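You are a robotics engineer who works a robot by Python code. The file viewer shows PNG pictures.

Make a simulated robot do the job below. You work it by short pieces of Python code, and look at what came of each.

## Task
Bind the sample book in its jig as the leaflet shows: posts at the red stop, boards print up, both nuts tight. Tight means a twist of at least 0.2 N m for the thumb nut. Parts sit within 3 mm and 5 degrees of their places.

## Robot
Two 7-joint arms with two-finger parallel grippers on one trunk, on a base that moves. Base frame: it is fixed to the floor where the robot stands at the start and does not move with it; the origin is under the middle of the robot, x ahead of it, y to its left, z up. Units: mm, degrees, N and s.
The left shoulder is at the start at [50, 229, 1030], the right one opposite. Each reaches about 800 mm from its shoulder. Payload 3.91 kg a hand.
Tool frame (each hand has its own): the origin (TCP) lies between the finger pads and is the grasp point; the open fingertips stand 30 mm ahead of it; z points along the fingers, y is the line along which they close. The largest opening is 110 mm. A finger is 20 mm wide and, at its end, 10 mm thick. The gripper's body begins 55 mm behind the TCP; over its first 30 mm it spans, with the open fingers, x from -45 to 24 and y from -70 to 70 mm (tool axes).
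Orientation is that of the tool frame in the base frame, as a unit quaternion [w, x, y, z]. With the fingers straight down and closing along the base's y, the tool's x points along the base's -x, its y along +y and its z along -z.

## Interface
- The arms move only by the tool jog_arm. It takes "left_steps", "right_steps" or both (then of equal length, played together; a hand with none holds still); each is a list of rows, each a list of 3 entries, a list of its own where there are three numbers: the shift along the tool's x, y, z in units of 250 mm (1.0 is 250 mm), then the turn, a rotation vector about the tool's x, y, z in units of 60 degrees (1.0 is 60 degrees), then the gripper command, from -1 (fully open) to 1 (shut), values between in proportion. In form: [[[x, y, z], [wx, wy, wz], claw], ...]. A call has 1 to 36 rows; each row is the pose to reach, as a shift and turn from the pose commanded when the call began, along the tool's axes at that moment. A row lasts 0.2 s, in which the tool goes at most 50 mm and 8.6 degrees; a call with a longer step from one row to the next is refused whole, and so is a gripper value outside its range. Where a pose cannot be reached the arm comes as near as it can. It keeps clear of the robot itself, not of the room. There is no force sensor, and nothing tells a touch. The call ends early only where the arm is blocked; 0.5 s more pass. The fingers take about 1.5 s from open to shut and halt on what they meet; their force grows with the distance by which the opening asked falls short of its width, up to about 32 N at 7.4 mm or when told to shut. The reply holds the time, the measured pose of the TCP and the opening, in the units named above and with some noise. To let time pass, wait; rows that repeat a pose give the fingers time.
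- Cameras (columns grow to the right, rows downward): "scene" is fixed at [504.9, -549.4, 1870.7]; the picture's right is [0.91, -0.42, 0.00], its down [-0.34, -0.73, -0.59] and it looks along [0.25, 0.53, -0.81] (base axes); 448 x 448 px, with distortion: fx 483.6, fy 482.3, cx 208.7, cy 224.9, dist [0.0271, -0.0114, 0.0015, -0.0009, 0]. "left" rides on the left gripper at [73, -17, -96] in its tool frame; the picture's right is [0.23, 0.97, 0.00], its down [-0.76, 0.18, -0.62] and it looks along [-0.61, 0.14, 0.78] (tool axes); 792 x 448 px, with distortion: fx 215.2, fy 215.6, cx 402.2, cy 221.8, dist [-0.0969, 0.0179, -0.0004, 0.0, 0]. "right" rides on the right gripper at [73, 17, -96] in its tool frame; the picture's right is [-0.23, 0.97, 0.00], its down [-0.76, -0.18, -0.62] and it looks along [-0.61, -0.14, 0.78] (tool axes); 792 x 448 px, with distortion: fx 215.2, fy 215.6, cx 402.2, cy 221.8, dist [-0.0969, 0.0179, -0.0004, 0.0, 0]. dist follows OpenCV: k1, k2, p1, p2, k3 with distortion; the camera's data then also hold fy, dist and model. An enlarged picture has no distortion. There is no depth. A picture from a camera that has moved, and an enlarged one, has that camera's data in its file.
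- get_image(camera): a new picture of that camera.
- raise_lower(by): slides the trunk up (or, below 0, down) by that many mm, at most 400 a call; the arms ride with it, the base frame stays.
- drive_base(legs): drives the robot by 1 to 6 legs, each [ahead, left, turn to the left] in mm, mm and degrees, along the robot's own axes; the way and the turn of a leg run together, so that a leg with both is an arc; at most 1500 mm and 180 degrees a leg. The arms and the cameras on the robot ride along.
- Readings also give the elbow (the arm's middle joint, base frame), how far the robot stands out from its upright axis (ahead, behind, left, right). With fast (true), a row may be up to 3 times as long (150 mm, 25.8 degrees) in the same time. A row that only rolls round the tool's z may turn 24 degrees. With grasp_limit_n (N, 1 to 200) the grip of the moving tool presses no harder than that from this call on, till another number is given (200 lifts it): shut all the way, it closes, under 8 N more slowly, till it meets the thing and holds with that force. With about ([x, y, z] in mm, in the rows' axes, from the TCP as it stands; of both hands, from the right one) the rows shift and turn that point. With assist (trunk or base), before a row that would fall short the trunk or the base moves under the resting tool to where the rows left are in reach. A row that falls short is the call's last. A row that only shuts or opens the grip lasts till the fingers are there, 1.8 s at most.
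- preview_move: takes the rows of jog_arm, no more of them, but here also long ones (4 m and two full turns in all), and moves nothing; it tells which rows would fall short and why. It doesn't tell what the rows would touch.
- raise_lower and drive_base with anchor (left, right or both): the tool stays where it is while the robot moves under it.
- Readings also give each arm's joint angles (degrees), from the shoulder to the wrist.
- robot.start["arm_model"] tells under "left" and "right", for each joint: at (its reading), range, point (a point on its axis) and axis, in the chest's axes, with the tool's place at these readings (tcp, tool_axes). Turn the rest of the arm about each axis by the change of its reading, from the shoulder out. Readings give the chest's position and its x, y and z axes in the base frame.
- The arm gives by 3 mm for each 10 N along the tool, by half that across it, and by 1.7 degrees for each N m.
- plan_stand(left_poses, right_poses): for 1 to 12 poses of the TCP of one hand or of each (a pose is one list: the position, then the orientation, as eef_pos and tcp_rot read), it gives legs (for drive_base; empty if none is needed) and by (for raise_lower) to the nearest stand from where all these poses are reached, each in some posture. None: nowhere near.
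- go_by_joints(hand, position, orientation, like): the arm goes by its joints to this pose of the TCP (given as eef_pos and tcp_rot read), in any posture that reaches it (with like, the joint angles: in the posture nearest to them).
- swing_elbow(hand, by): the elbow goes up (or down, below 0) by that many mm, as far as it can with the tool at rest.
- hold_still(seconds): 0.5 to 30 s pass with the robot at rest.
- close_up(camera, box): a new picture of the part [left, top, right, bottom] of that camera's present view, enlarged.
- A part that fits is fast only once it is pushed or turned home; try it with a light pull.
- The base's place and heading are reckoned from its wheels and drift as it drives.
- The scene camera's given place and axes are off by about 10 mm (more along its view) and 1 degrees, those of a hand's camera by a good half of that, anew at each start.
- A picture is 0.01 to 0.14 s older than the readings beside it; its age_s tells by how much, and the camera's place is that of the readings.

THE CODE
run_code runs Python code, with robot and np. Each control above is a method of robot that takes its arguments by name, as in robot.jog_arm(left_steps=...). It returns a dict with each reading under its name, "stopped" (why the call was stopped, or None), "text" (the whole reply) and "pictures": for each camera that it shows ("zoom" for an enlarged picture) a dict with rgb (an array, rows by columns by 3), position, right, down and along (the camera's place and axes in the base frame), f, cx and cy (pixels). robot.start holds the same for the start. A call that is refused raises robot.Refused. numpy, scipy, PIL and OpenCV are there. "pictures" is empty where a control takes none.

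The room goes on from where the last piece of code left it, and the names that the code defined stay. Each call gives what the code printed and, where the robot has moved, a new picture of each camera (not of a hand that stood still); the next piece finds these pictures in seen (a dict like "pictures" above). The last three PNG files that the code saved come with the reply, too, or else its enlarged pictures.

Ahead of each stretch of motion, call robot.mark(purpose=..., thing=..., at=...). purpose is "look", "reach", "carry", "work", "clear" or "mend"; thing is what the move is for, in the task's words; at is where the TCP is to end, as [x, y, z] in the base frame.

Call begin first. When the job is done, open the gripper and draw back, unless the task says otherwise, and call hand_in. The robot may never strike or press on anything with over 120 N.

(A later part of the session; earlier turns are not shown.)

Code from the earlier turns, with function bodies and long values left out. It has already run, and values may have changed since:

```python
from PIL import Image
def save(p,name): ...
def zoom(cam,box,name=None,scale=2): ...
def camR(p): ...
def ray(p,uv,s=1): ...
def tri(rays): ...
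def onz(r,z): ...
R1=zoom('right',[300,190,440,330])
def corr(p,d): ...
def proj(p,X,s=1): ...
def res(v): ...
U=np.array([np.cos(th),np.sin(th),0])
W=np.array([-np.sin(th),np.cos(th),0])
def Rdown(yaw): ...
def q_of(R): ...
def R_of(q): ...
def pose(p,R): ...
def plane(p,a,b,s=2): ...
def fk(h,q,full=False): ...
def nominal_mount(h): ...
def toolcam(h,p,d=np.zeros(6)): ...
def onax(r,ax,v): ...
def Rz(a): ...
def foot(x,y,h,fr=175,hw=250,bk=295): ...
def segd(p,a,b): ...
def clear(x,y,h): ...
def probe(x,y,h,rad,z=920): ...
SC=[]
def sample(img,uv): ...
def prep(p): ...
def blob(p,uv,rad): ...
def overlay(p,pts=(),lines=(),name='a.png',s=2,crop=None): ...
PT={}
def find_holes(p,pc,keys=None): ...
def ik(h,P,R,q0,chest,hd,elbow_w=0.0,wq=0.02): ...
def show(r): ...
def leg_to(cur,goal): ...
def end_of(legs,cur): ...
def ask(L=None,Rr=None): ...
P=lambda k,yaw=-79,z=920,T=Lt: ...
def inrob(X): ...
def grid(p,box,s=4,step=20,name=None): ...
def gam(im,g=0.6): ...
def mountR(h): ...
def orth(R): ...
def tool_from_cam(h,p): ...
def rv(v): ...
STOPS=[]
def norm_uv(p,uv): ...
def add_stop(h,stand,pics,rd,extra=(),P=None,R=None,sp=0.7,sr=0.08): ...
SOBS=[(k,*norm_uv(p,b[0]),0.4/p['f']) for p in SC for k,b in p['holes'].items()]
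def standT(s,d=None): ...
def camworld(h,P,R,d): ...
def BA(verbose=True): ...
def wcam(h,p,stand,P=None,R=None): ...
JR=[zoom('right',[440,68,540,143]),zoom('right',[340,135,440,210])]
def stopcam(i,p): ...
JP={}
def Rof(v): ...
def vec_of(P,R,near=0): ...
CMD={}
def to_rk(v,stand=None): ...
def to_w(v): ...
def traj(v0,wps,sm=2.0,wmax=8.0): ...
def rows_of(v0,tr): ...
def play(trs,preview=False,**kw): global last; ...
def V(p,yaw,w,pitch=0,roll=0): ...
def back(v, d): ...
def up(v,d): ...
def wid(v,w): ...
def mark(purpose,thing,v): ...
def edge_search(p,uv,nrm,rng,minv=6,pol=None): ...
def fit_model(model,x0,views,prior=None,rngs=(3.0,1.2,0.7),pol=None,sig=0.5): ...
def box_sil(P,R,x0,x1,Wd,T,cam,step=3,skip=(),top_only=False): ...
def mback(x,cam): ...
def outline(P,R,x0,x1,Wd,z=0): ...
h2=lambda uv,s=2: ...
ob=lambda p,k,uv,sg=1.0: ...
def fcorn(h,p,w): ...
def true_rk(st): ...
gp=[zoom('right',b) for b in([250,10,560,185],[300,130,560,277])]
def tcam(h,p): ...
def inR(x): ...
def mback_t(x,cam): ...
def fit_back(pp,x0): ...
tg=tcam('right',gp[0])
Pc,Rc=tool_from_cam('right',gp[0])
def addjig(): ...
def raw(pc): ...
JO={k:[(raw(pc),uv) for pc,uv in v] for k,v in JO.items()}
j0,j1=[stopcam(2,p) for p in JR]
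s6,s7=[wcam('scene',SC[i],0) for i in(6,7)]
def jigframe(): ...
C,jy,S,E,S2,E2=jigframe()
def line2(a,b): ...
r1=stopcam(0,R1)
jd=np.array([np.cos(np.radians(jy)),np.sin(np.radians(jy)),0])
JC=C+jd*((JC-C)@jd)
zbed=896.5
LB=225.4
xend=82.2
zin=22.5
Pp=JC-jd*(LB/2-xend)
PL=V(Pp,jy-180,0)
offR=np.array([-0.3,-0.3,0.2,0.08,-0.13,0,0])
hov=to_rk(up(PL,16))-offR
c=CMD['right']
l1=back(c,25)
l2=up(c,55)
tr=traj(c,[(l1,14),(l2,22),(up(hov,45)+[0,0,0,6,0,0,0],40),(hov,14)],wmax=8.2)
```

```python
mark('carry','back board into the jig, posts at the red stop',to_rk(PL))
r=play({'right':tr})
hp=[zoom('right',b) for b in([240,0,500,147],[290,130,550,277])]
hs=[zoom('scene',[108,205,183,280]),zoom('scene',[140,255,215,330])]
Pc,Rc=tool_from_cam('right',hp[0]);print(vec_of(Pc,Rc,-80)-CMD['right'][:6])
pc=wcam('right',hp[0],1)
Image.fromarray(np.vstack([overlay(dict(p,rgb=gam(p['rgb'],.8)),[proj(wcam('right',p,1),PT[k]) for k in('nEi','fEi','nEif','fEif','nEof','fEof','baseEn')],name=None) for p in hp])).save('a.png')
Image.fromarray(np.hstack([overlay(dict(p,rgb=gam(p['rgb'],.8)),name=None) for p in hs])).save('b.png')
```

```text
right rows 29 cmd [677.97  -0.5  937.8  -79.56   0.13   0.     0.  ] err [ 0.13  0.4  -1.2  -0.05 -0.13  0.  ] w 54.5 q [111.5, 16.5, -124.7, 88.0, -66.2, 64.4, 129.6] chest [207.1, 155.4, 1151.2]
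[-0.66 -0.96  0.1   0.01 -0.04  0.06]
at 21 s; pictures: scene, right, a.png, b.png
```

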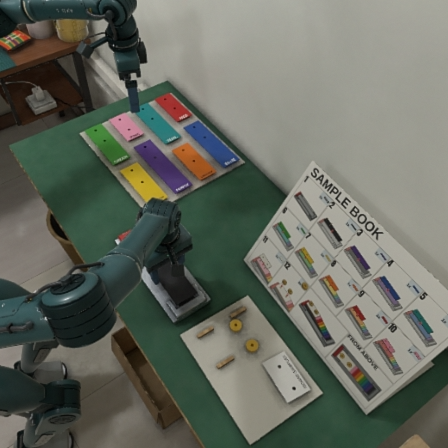

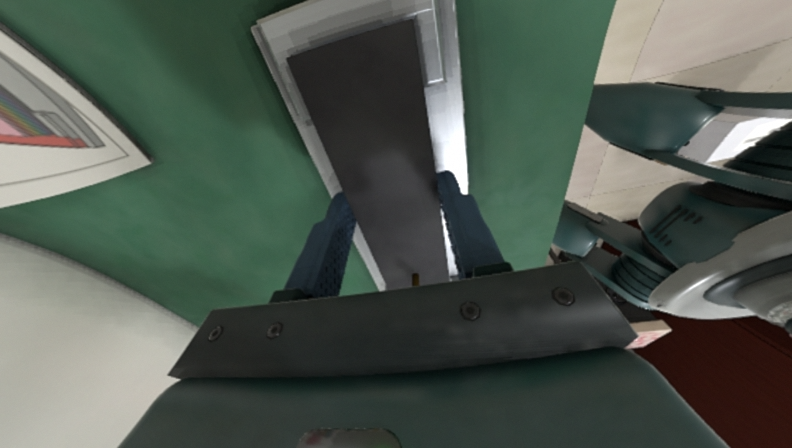

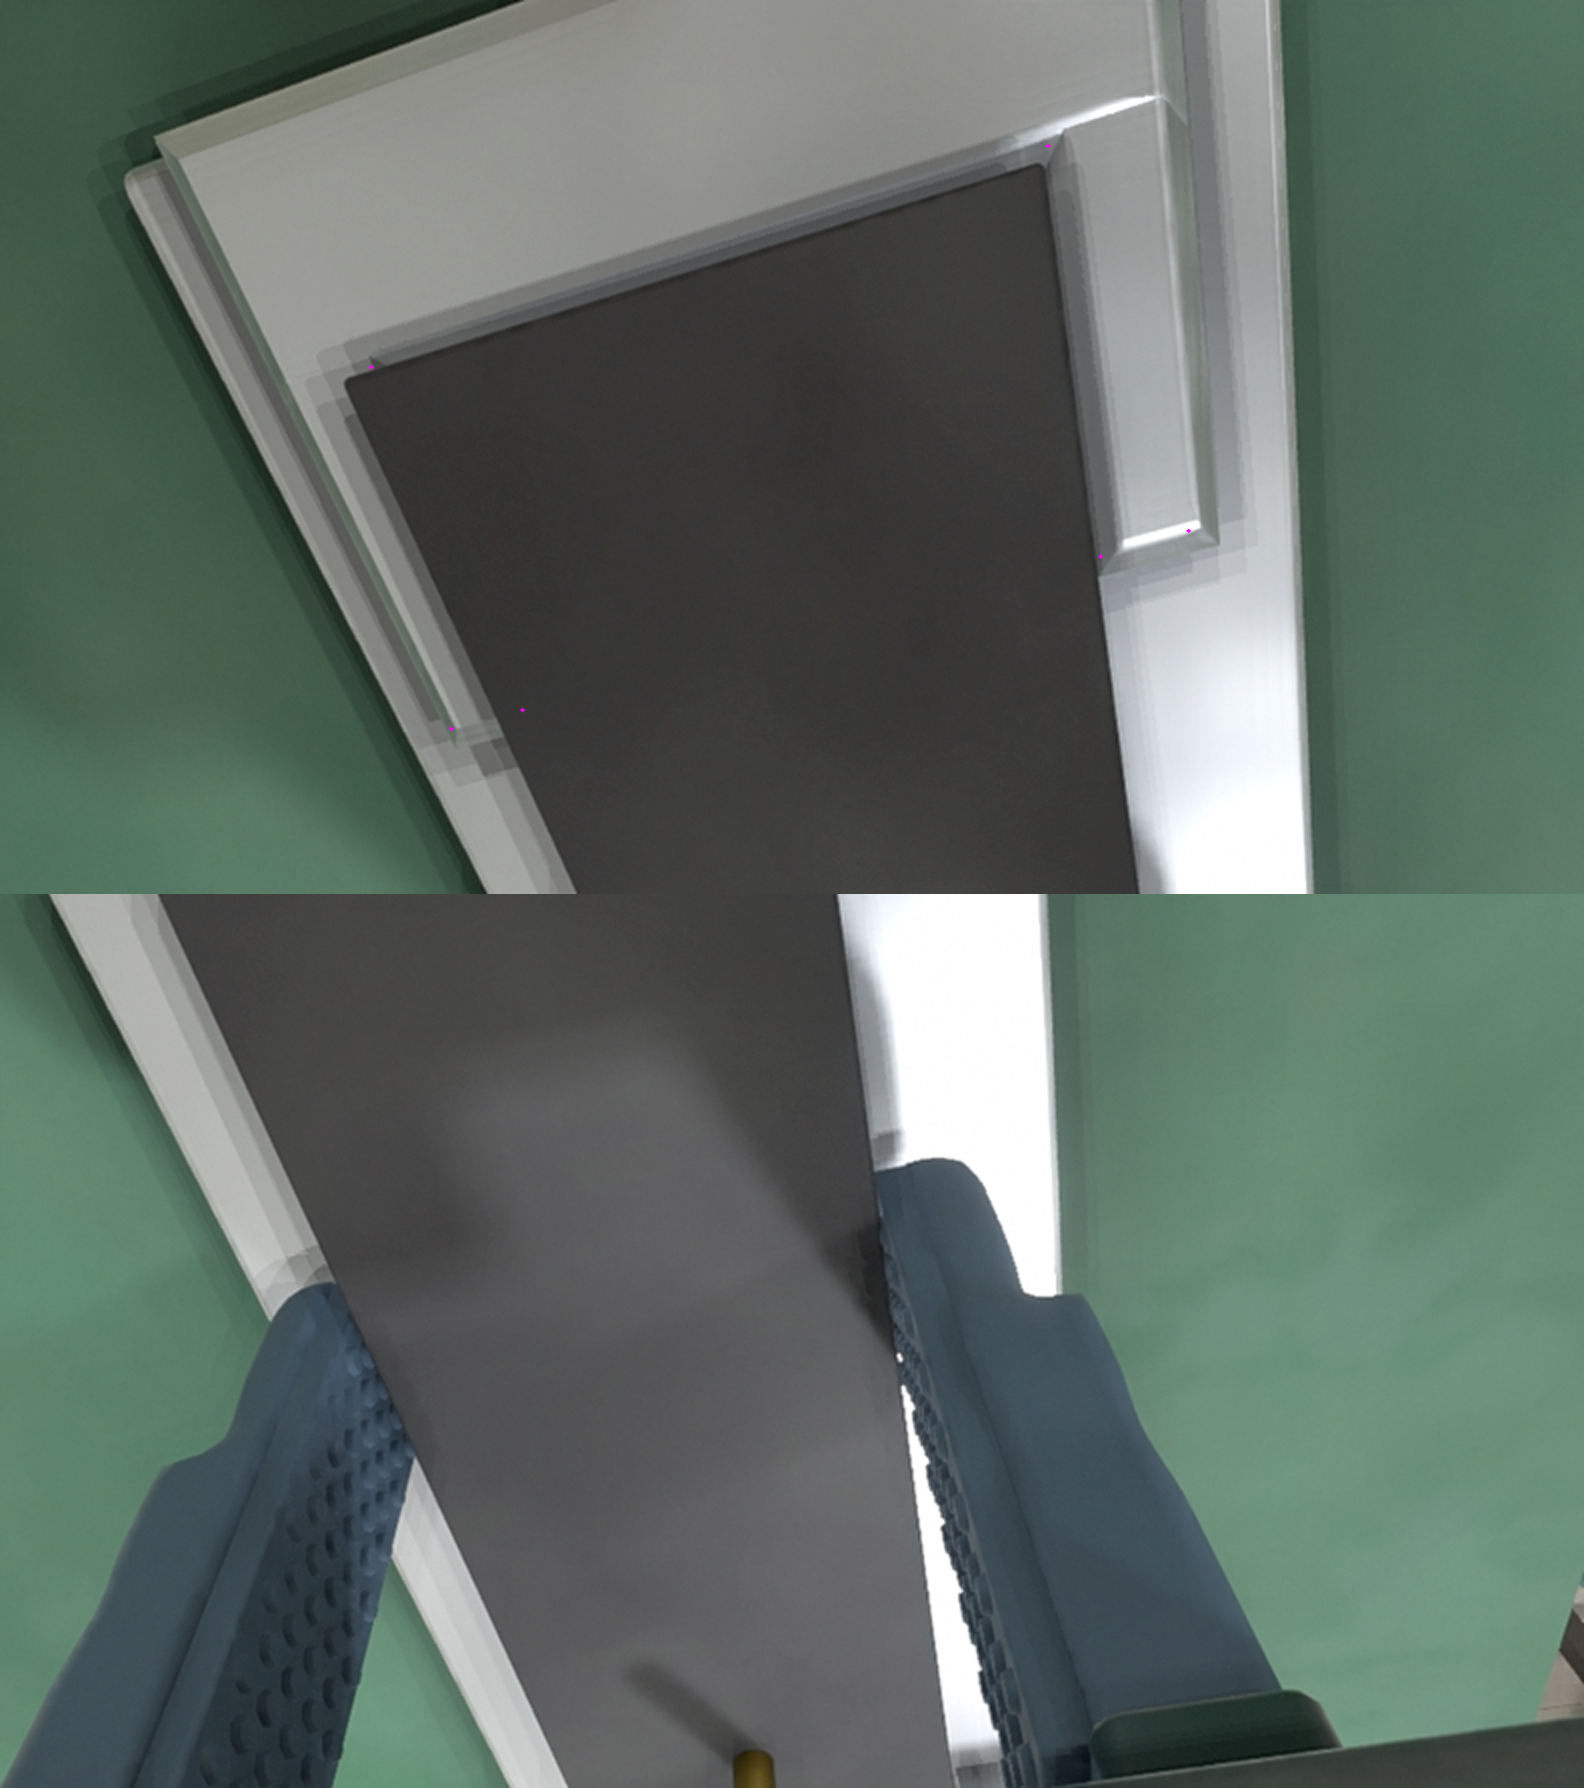

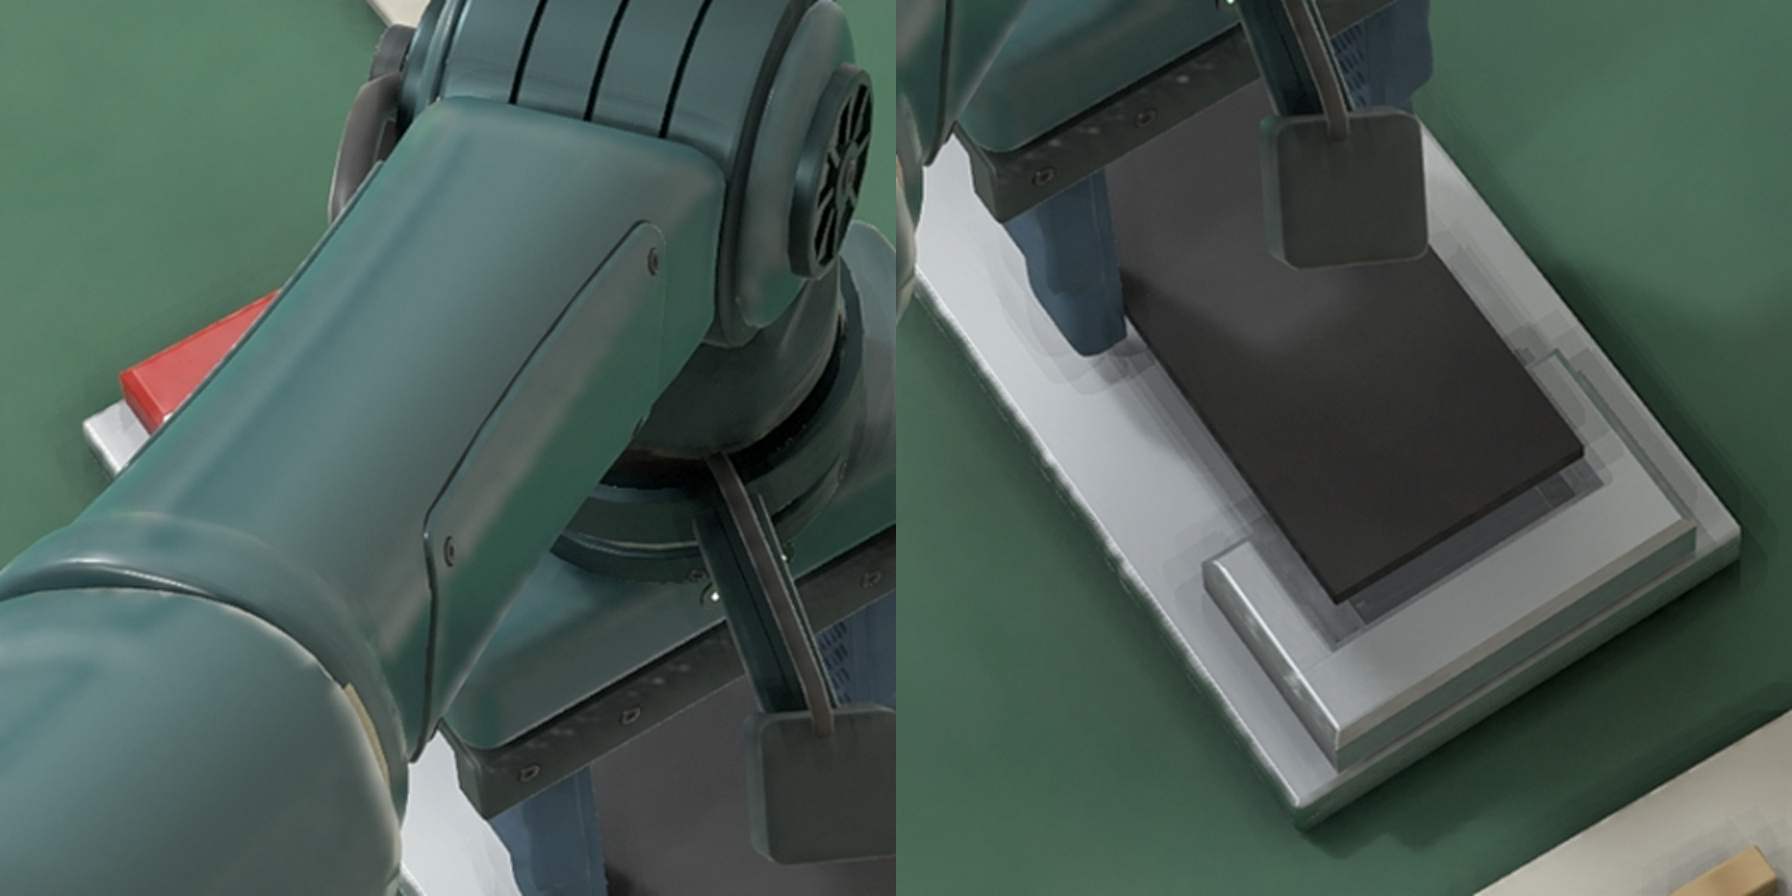

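```python
t0,t1=[tcam('right',p) for p in hp]
for zg in(34.5,36):
    q={k:onax(ray(t0,u,2),2,zg) for k,u in dict(fEi=(371,357),nEi=(1064,131),nEif=(1122,550),nEof=(1199,526),fEof=(457,730)).items()};print(zg,q)
print('board',[onax(ray(t0,u,2),2,22.5) for u in((345,381),(1044,163),(577,892),(1138,892))],[onax(ray(t1,u,2),2,22.5) for u in((567,890),(949,890))])
print('base',[onax(ray(t0,u,2),2,49) for u in((1281,2),(1313,890),(135,205),(488,892))],[onax(ray(t1,u,2),2,49) for u in((1056,2),(1062,395),(51,2),(270,425),(395,655),(515,892))])
s=wcam('scene',hs[1],0)
for a,b in(((1336-896,594),(1044,163)),((1582-896,445),(345,381))):
    print(tri([ray(s,a,2),ray(wcam('right',hp[0],1),b,2)]))
```

```text
34.5 {'fEi': array([ 84.56, -29.56,  34.5 ]), 'nEi': array([84.74, 30.6 , 34.5 ]), 'nEif': array([56.65, 31.12, 34.5 ]), 'nEof': array([56.91, 38.36, 34.5 ]), 'fEof': array([ 56.47, -37.47,  34.5 ])}
36 {'fEi': array([ 84.73, -30.17,  36.  ]), 'nEi': array([84.92, 30.73, 36.  ]), 'nEif': array([56.48, 31.26, 36.  ]), 'nEof': array([56.74, 38.58, 36.  ]), 'fEof': array([ 56.3 , -38.18,  36.  ])}
board [array([ 82.35, -27.46,  22.5 ]), array([82.1, 27.9, 22.5]), array([ 41.6 , -27.77,  22.5 ]), array([28.93, 27.48, 22.5 ])] [array([-73.14, -28.11,  22.5 ]), array([-86.04,  26.3 ,  22.5 ])]
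base [array([89.79, 50.75, 49.  ]), array([14.24, 50.78, 49.  ]), array([100.2 , -50.12,  49.  ]), array([ 37.11, -50.1 ,  49.  ])] [array([26.73, 51.72, 49.  ]), array([-21.93,  50.94,  49.  ]), array([ 50.02, -50.18,  49.  ]), array([ -3.25, -49.97,  49.  ]), array([-45.65, -48.94,  49.  ]), array([-106.11,  -49.01,   49.  ])]
(array([665.6 , -87.95, 918.09]), [0.3, 0.3])
(array([718.95, -78.32, 917.48]), [0.1, 0.1])
at 21 s; pictures: none, as the robot has not moved
```

```python
def trace(p,a,b,z,rng=4,n=25,pol=None,s=2):
    a=np.array(h2(a,s));b=np.array(h2(b,s));uv=a+(b-a)*np.linspace(0,1,n)[:,None];t=(b-a)/np.linalg.norm(b-a);nr=np.tile([-t[1],t[0]],(n,1))
    q,ok=edge_search(p,uv,nr,rng,minv=3,pol=pol);return np.array([onax(ray(p,u),2,z) for u in q[ok]])
def summ(name,X):
    X=X[np.argsort(X[:,0])];print(name,[(round(c[:,0].mean()),round(np.median(c[:,1]),2)) for c in np.array_split(X,max(1,len(X)//12))])
summ('boardL',np.vstack([trace(t0,(352,395),(572,880),22.5),trace(t1,(165,10),(325,365),22.5),trace(t1,(420,570),(562,880),22.5)]))
summ('boardR',np.vstack([trace(t0,(1046,180),(1136,880),22.5),trace(t1,(840,10),(872,260),22.5),trace(t1,(912,570),(947,880),22.5)]))
summ('baseL',np.vstack([trace(t0,(135,205),(482,880),49),trace(t1,(56,10),(265,415),49),trace(t1,(400,665),(508,880),49)]))
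summ('baseR',np.vstack([trace(t0,(1281,10),(1313,880),49),trace(t1,(1056,10),(1062,385),49)]))
```

```text
boardL [(-54, np.float64(-28.19)), (-20, np.float64(-28.08)), (28, np.float64(-27.92)), (44, np.float64(-27.87)), (56, np.float64(-27.84)), (74, np.float64(-27.79))]
boardR [(-66, np.float64(27.0)), (-32, np.float64(27.2)), (23, np.float64(27.59)), (33, np.float64(27.63)), (48, np.float64(27.68)), (72, np.float64(27.87))]
baseL [(-88, np.float64(-49.99)), (-55, np.float64(-50.04)), (15, np.float64(-50.21)), (39, np.float64(-50.26)), (60, np.float64(-50.3)), (89, np.float64(-50.32))]
baseR [(-6, np.float64(50.81)), (29, np.float64(50.75)), (75, np.float64(50.66))]
at 21 s; pictures: none, as the robot has not moved
```

```python
def shift(v,d): v=np.array(v,float);v[:3]+=Rof(v)@np.array(d,float);return v
c=CMD['right'];a=shift(c,[-0.35,0.7,5]);a[3]+=0.43;a[4]-=0.3
tr=traj(c,[(a,4),(up(a,-9.7),4)])
r=play({'right':tr})
hp=[zoom('right',b) for b in([240,0,500,147],[290,130,550,277])]
hs=zoom('scene',[140,255,215,330],'b.png')
Pc,Rc=tool_from_cam('right',hp[0]);print(vec_of(Pc,Rc,-80)-CMD['right'][:6])
Image.fromarray(np.vstack([overlay(dict(p,rgb=gam(p['rgb'],.8)),name=None) for p in hp])).save('a.png')
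```

```text
right rows 6 cmd [677.22  -0.29 923.1  -79.13  -0.17   0.     0.  ] err [ 0.18 -0.11  0.4   0.    0.26  0.07] w 54.5 q [110.0, 16.3, -125.3, 87.9, -67.3, 63.0, 129.4] chest [207.0, 155.4, 1151.2]
[-1.29 -0.98  0.37  0.06  0.28  0.03]
at 22 s; pictures: scene, right, b.png, a.png
```

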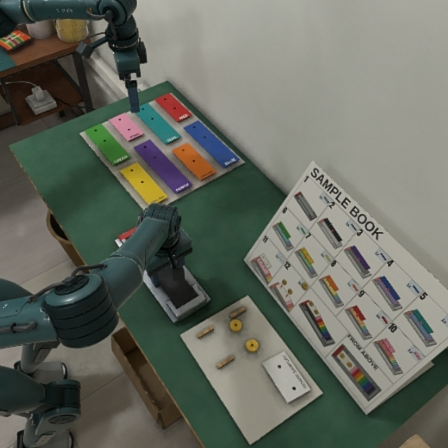

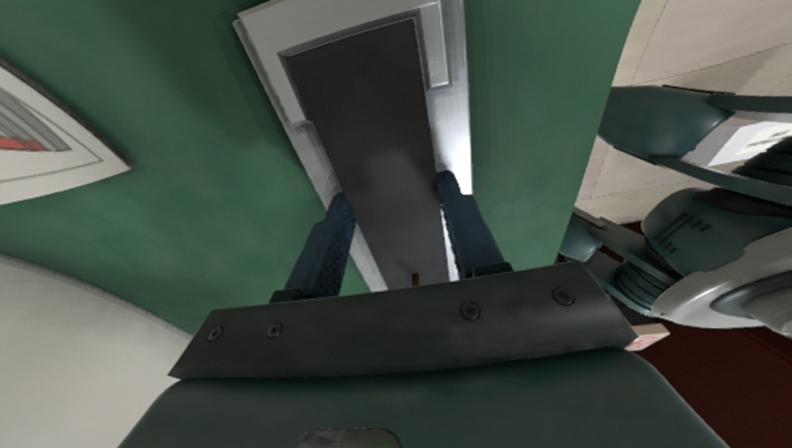

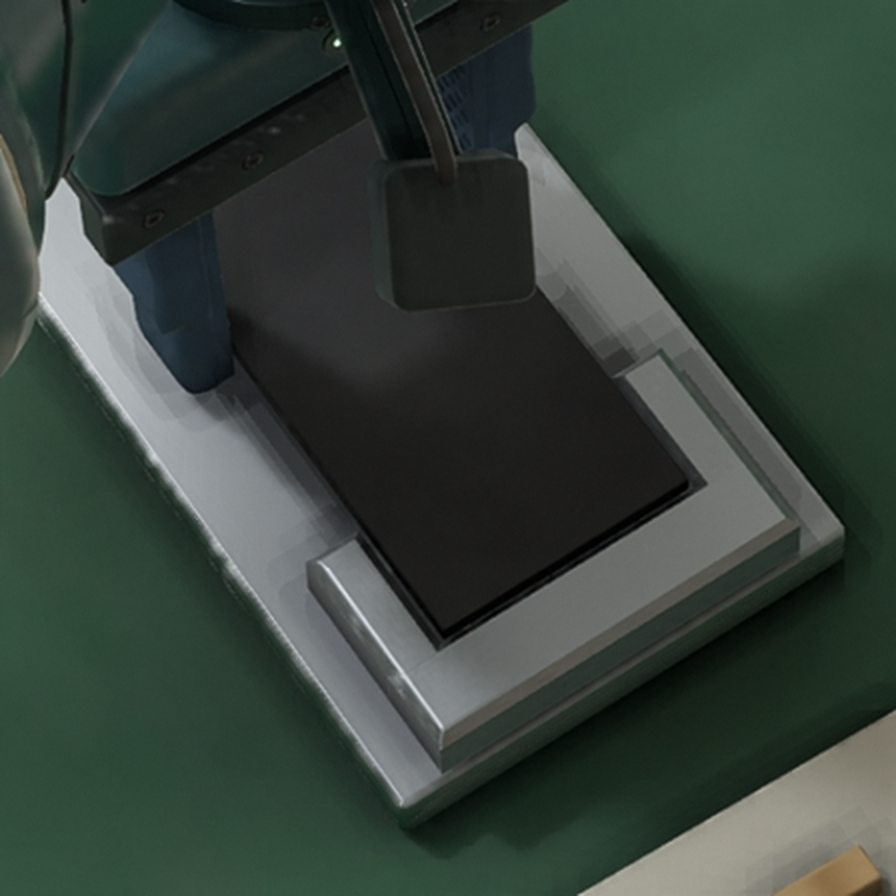

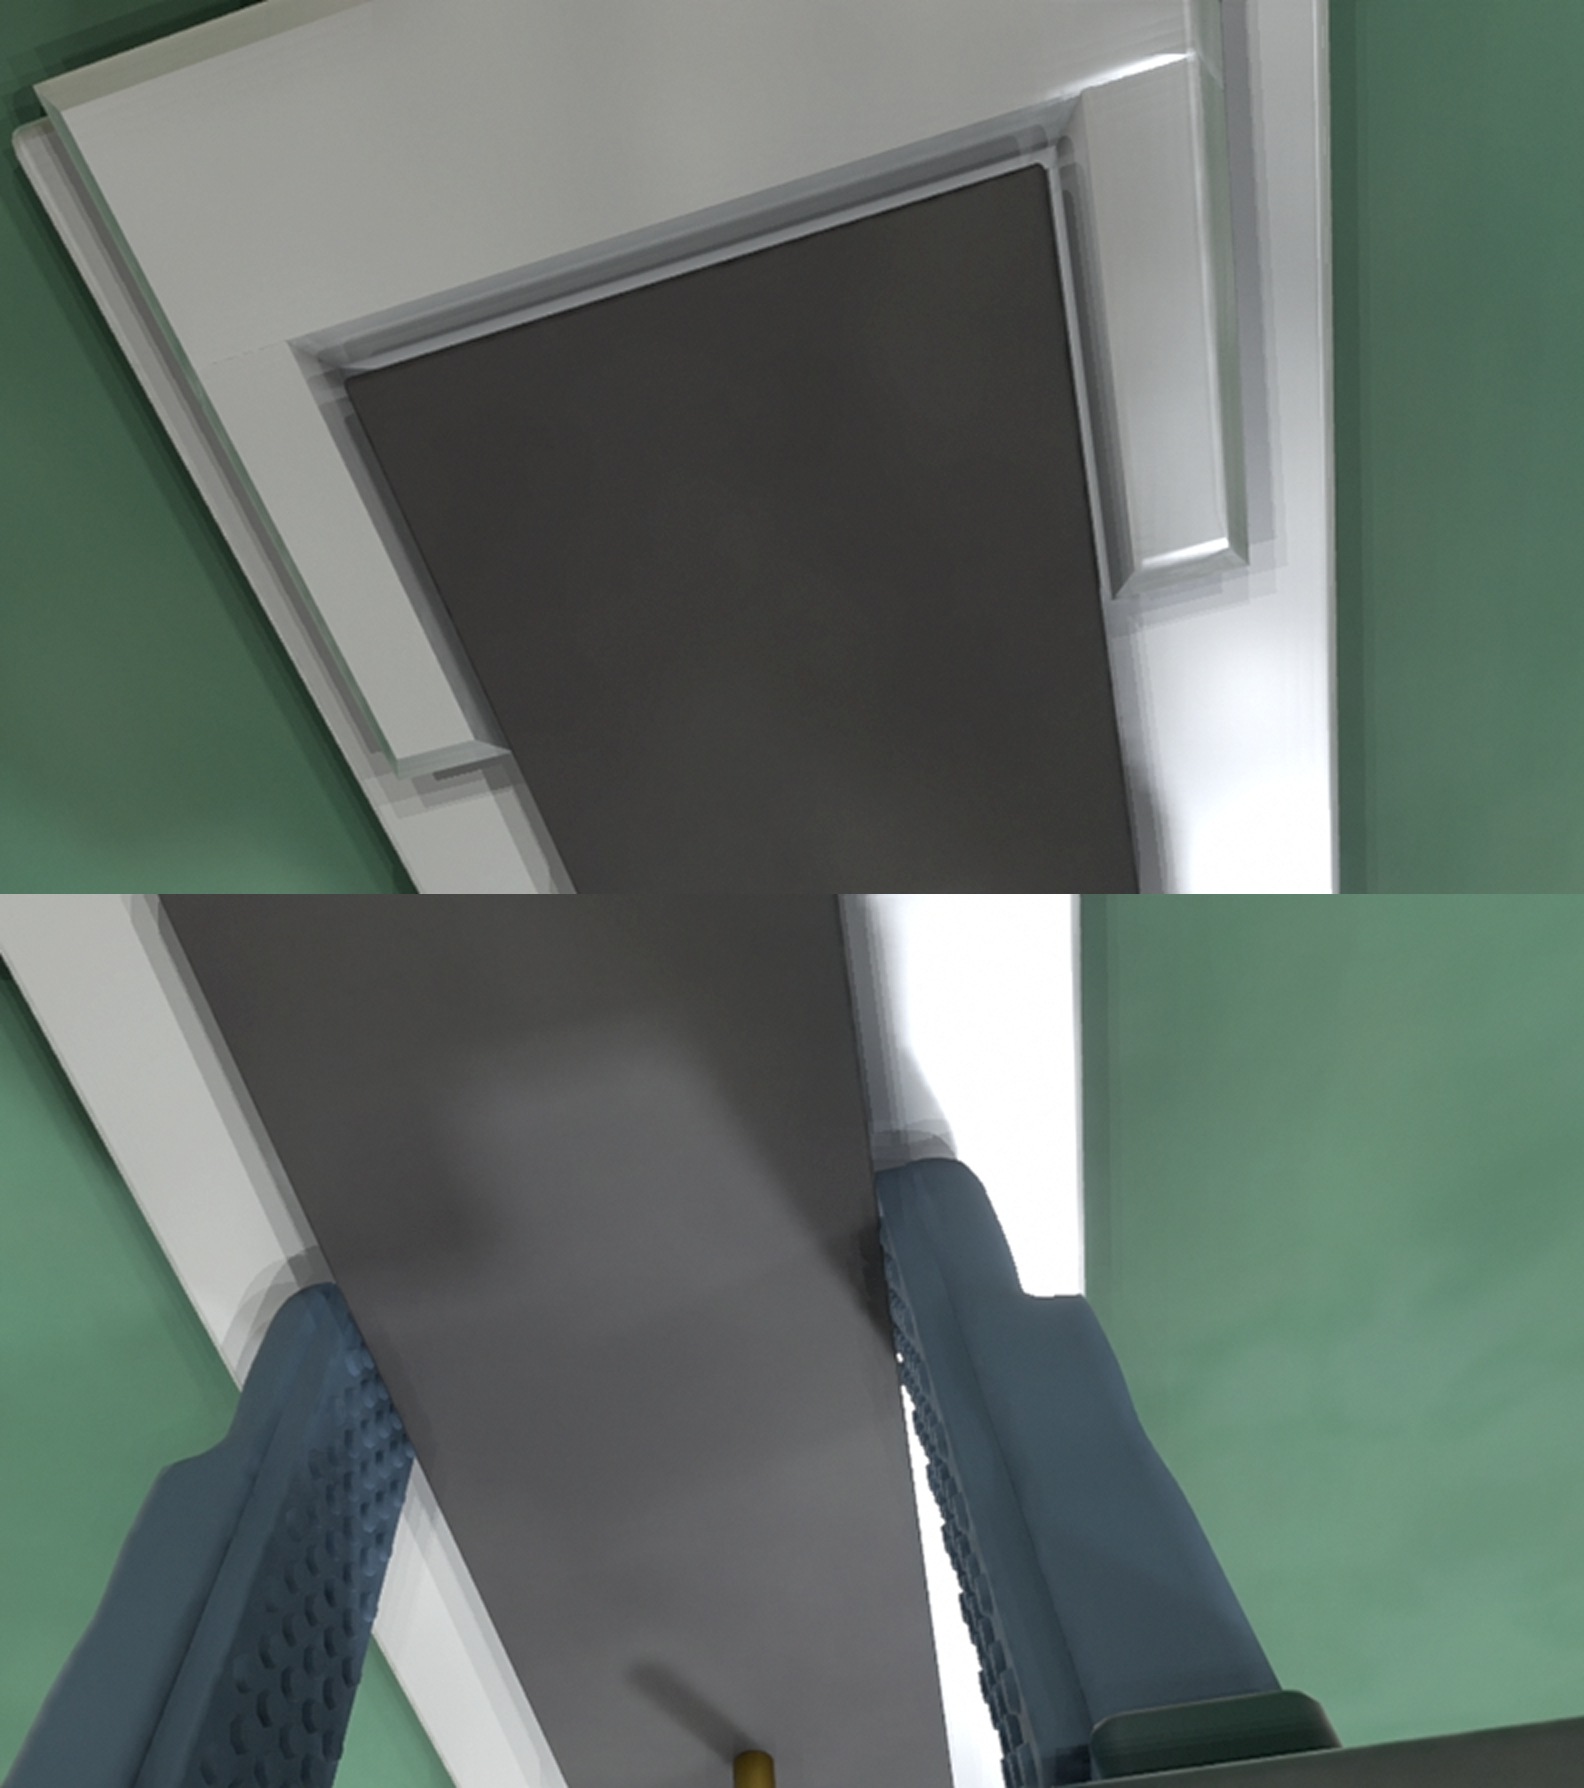

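```python
c=CMD['right'];o=wid(c,72);park=V([610,-120,1060],-79,72)
mark('clear','back board',park)
tr=np.vstack([o,traj(o,[(up(o,45),20),(park,40)])])
r=play({'right':tr})
ps=[zoom('scene',[108,205,183,280]),zoom('scene',[140,255,215,330])]
Image.fromarray(np.hstack([overlay(dict(p,rgb=gam(p['rgb'],.8)),name=None) for p in ps])).save('b.png')
p=robot.get_image(camera='right')['pictures']['right'];print(proj(wcam('right',p,1),np.array([PT[k] for k in('nSi','fSi','nEi','fEi','nutA','nutB','cover1')])))
```

```text
right rows 10 cmd [ 610. -120. 1060.  -79.    0.    0.   72.] err [-0.9   0.   -1.1   0.03 -0.06  0.25] w 72.2 q [130.7, 41.7, -124.9, 104.5, -62.5, 78.4, 120.1] chest [207.0, 155.4, 1151.0]
[[ 396.8   277.67]
 [ 365.9   281.55]
 [ 353.02  163.24]
 [ 308.56  173.75]
 [ 246.47   92.74]
 [ 210.88   28.29]
 [-435.54 -821.05]]
at 25 s; pictures: scene, right, b.png
```

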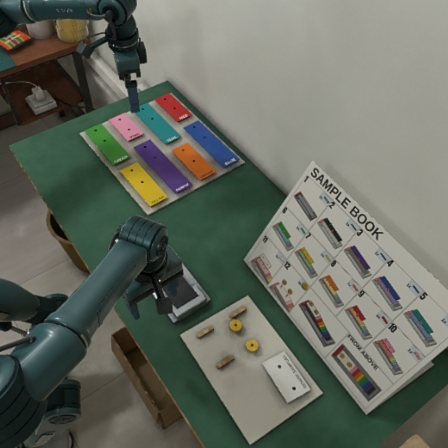

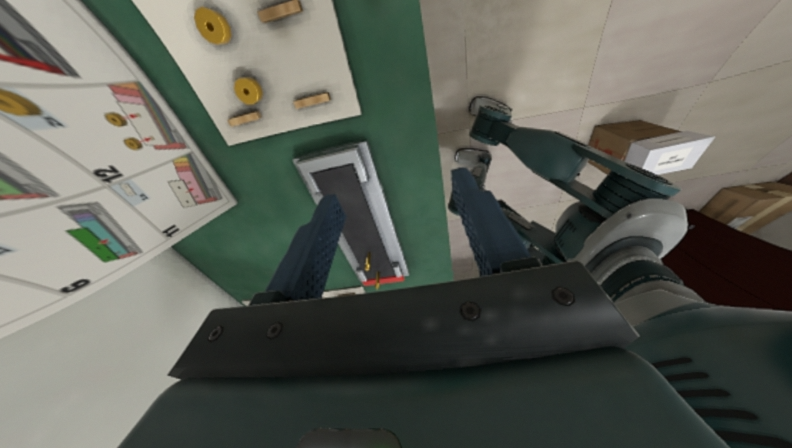

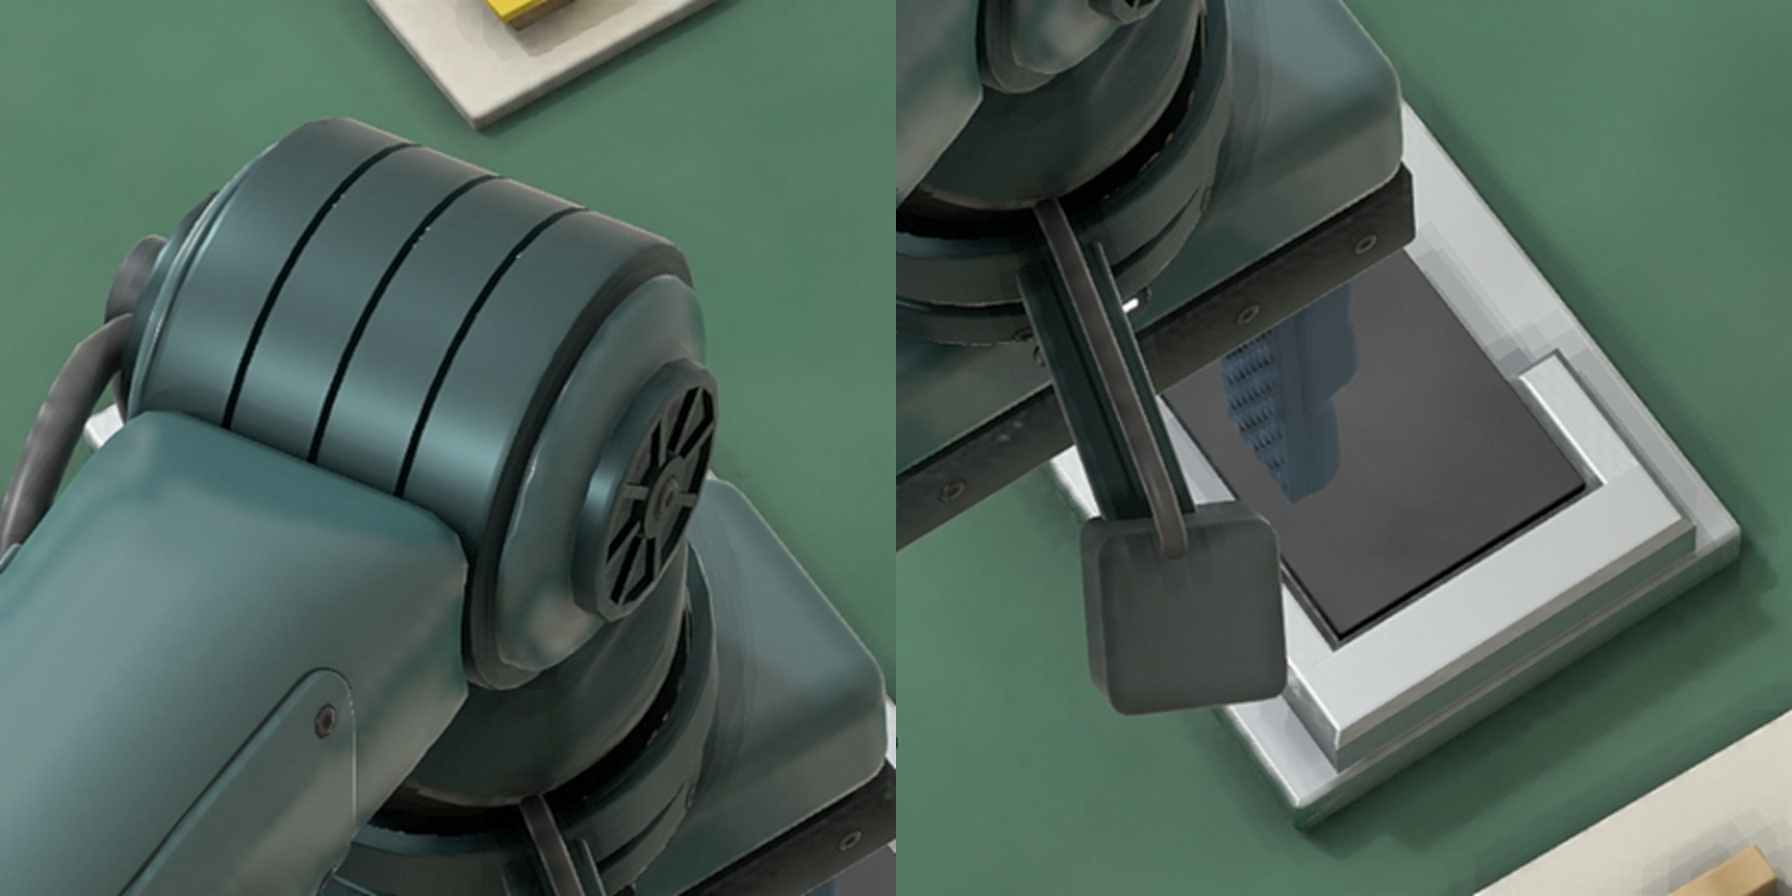

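```python
RP=[zoom('right',b) for b in([320,228,452,303],[270,125,402,200],[160,0,380,150])]
LP=[zoom('left',b) for b in([150,0,300,110],)]
Image.fromarray(np.vstack([overlay(dict(p,rgb=gam(p['rgb'],.8)),name=None) for p in (RP[0],LP[0])])).save('a.png')
Image.fromarray(np.vstack([overlay(dict(p,rgb=gam(p['rgb'],.8)),name=None) for p in RP[1:]])).save('b.png')
```

```text
at 25 s; pictures: a.png, b.png
```

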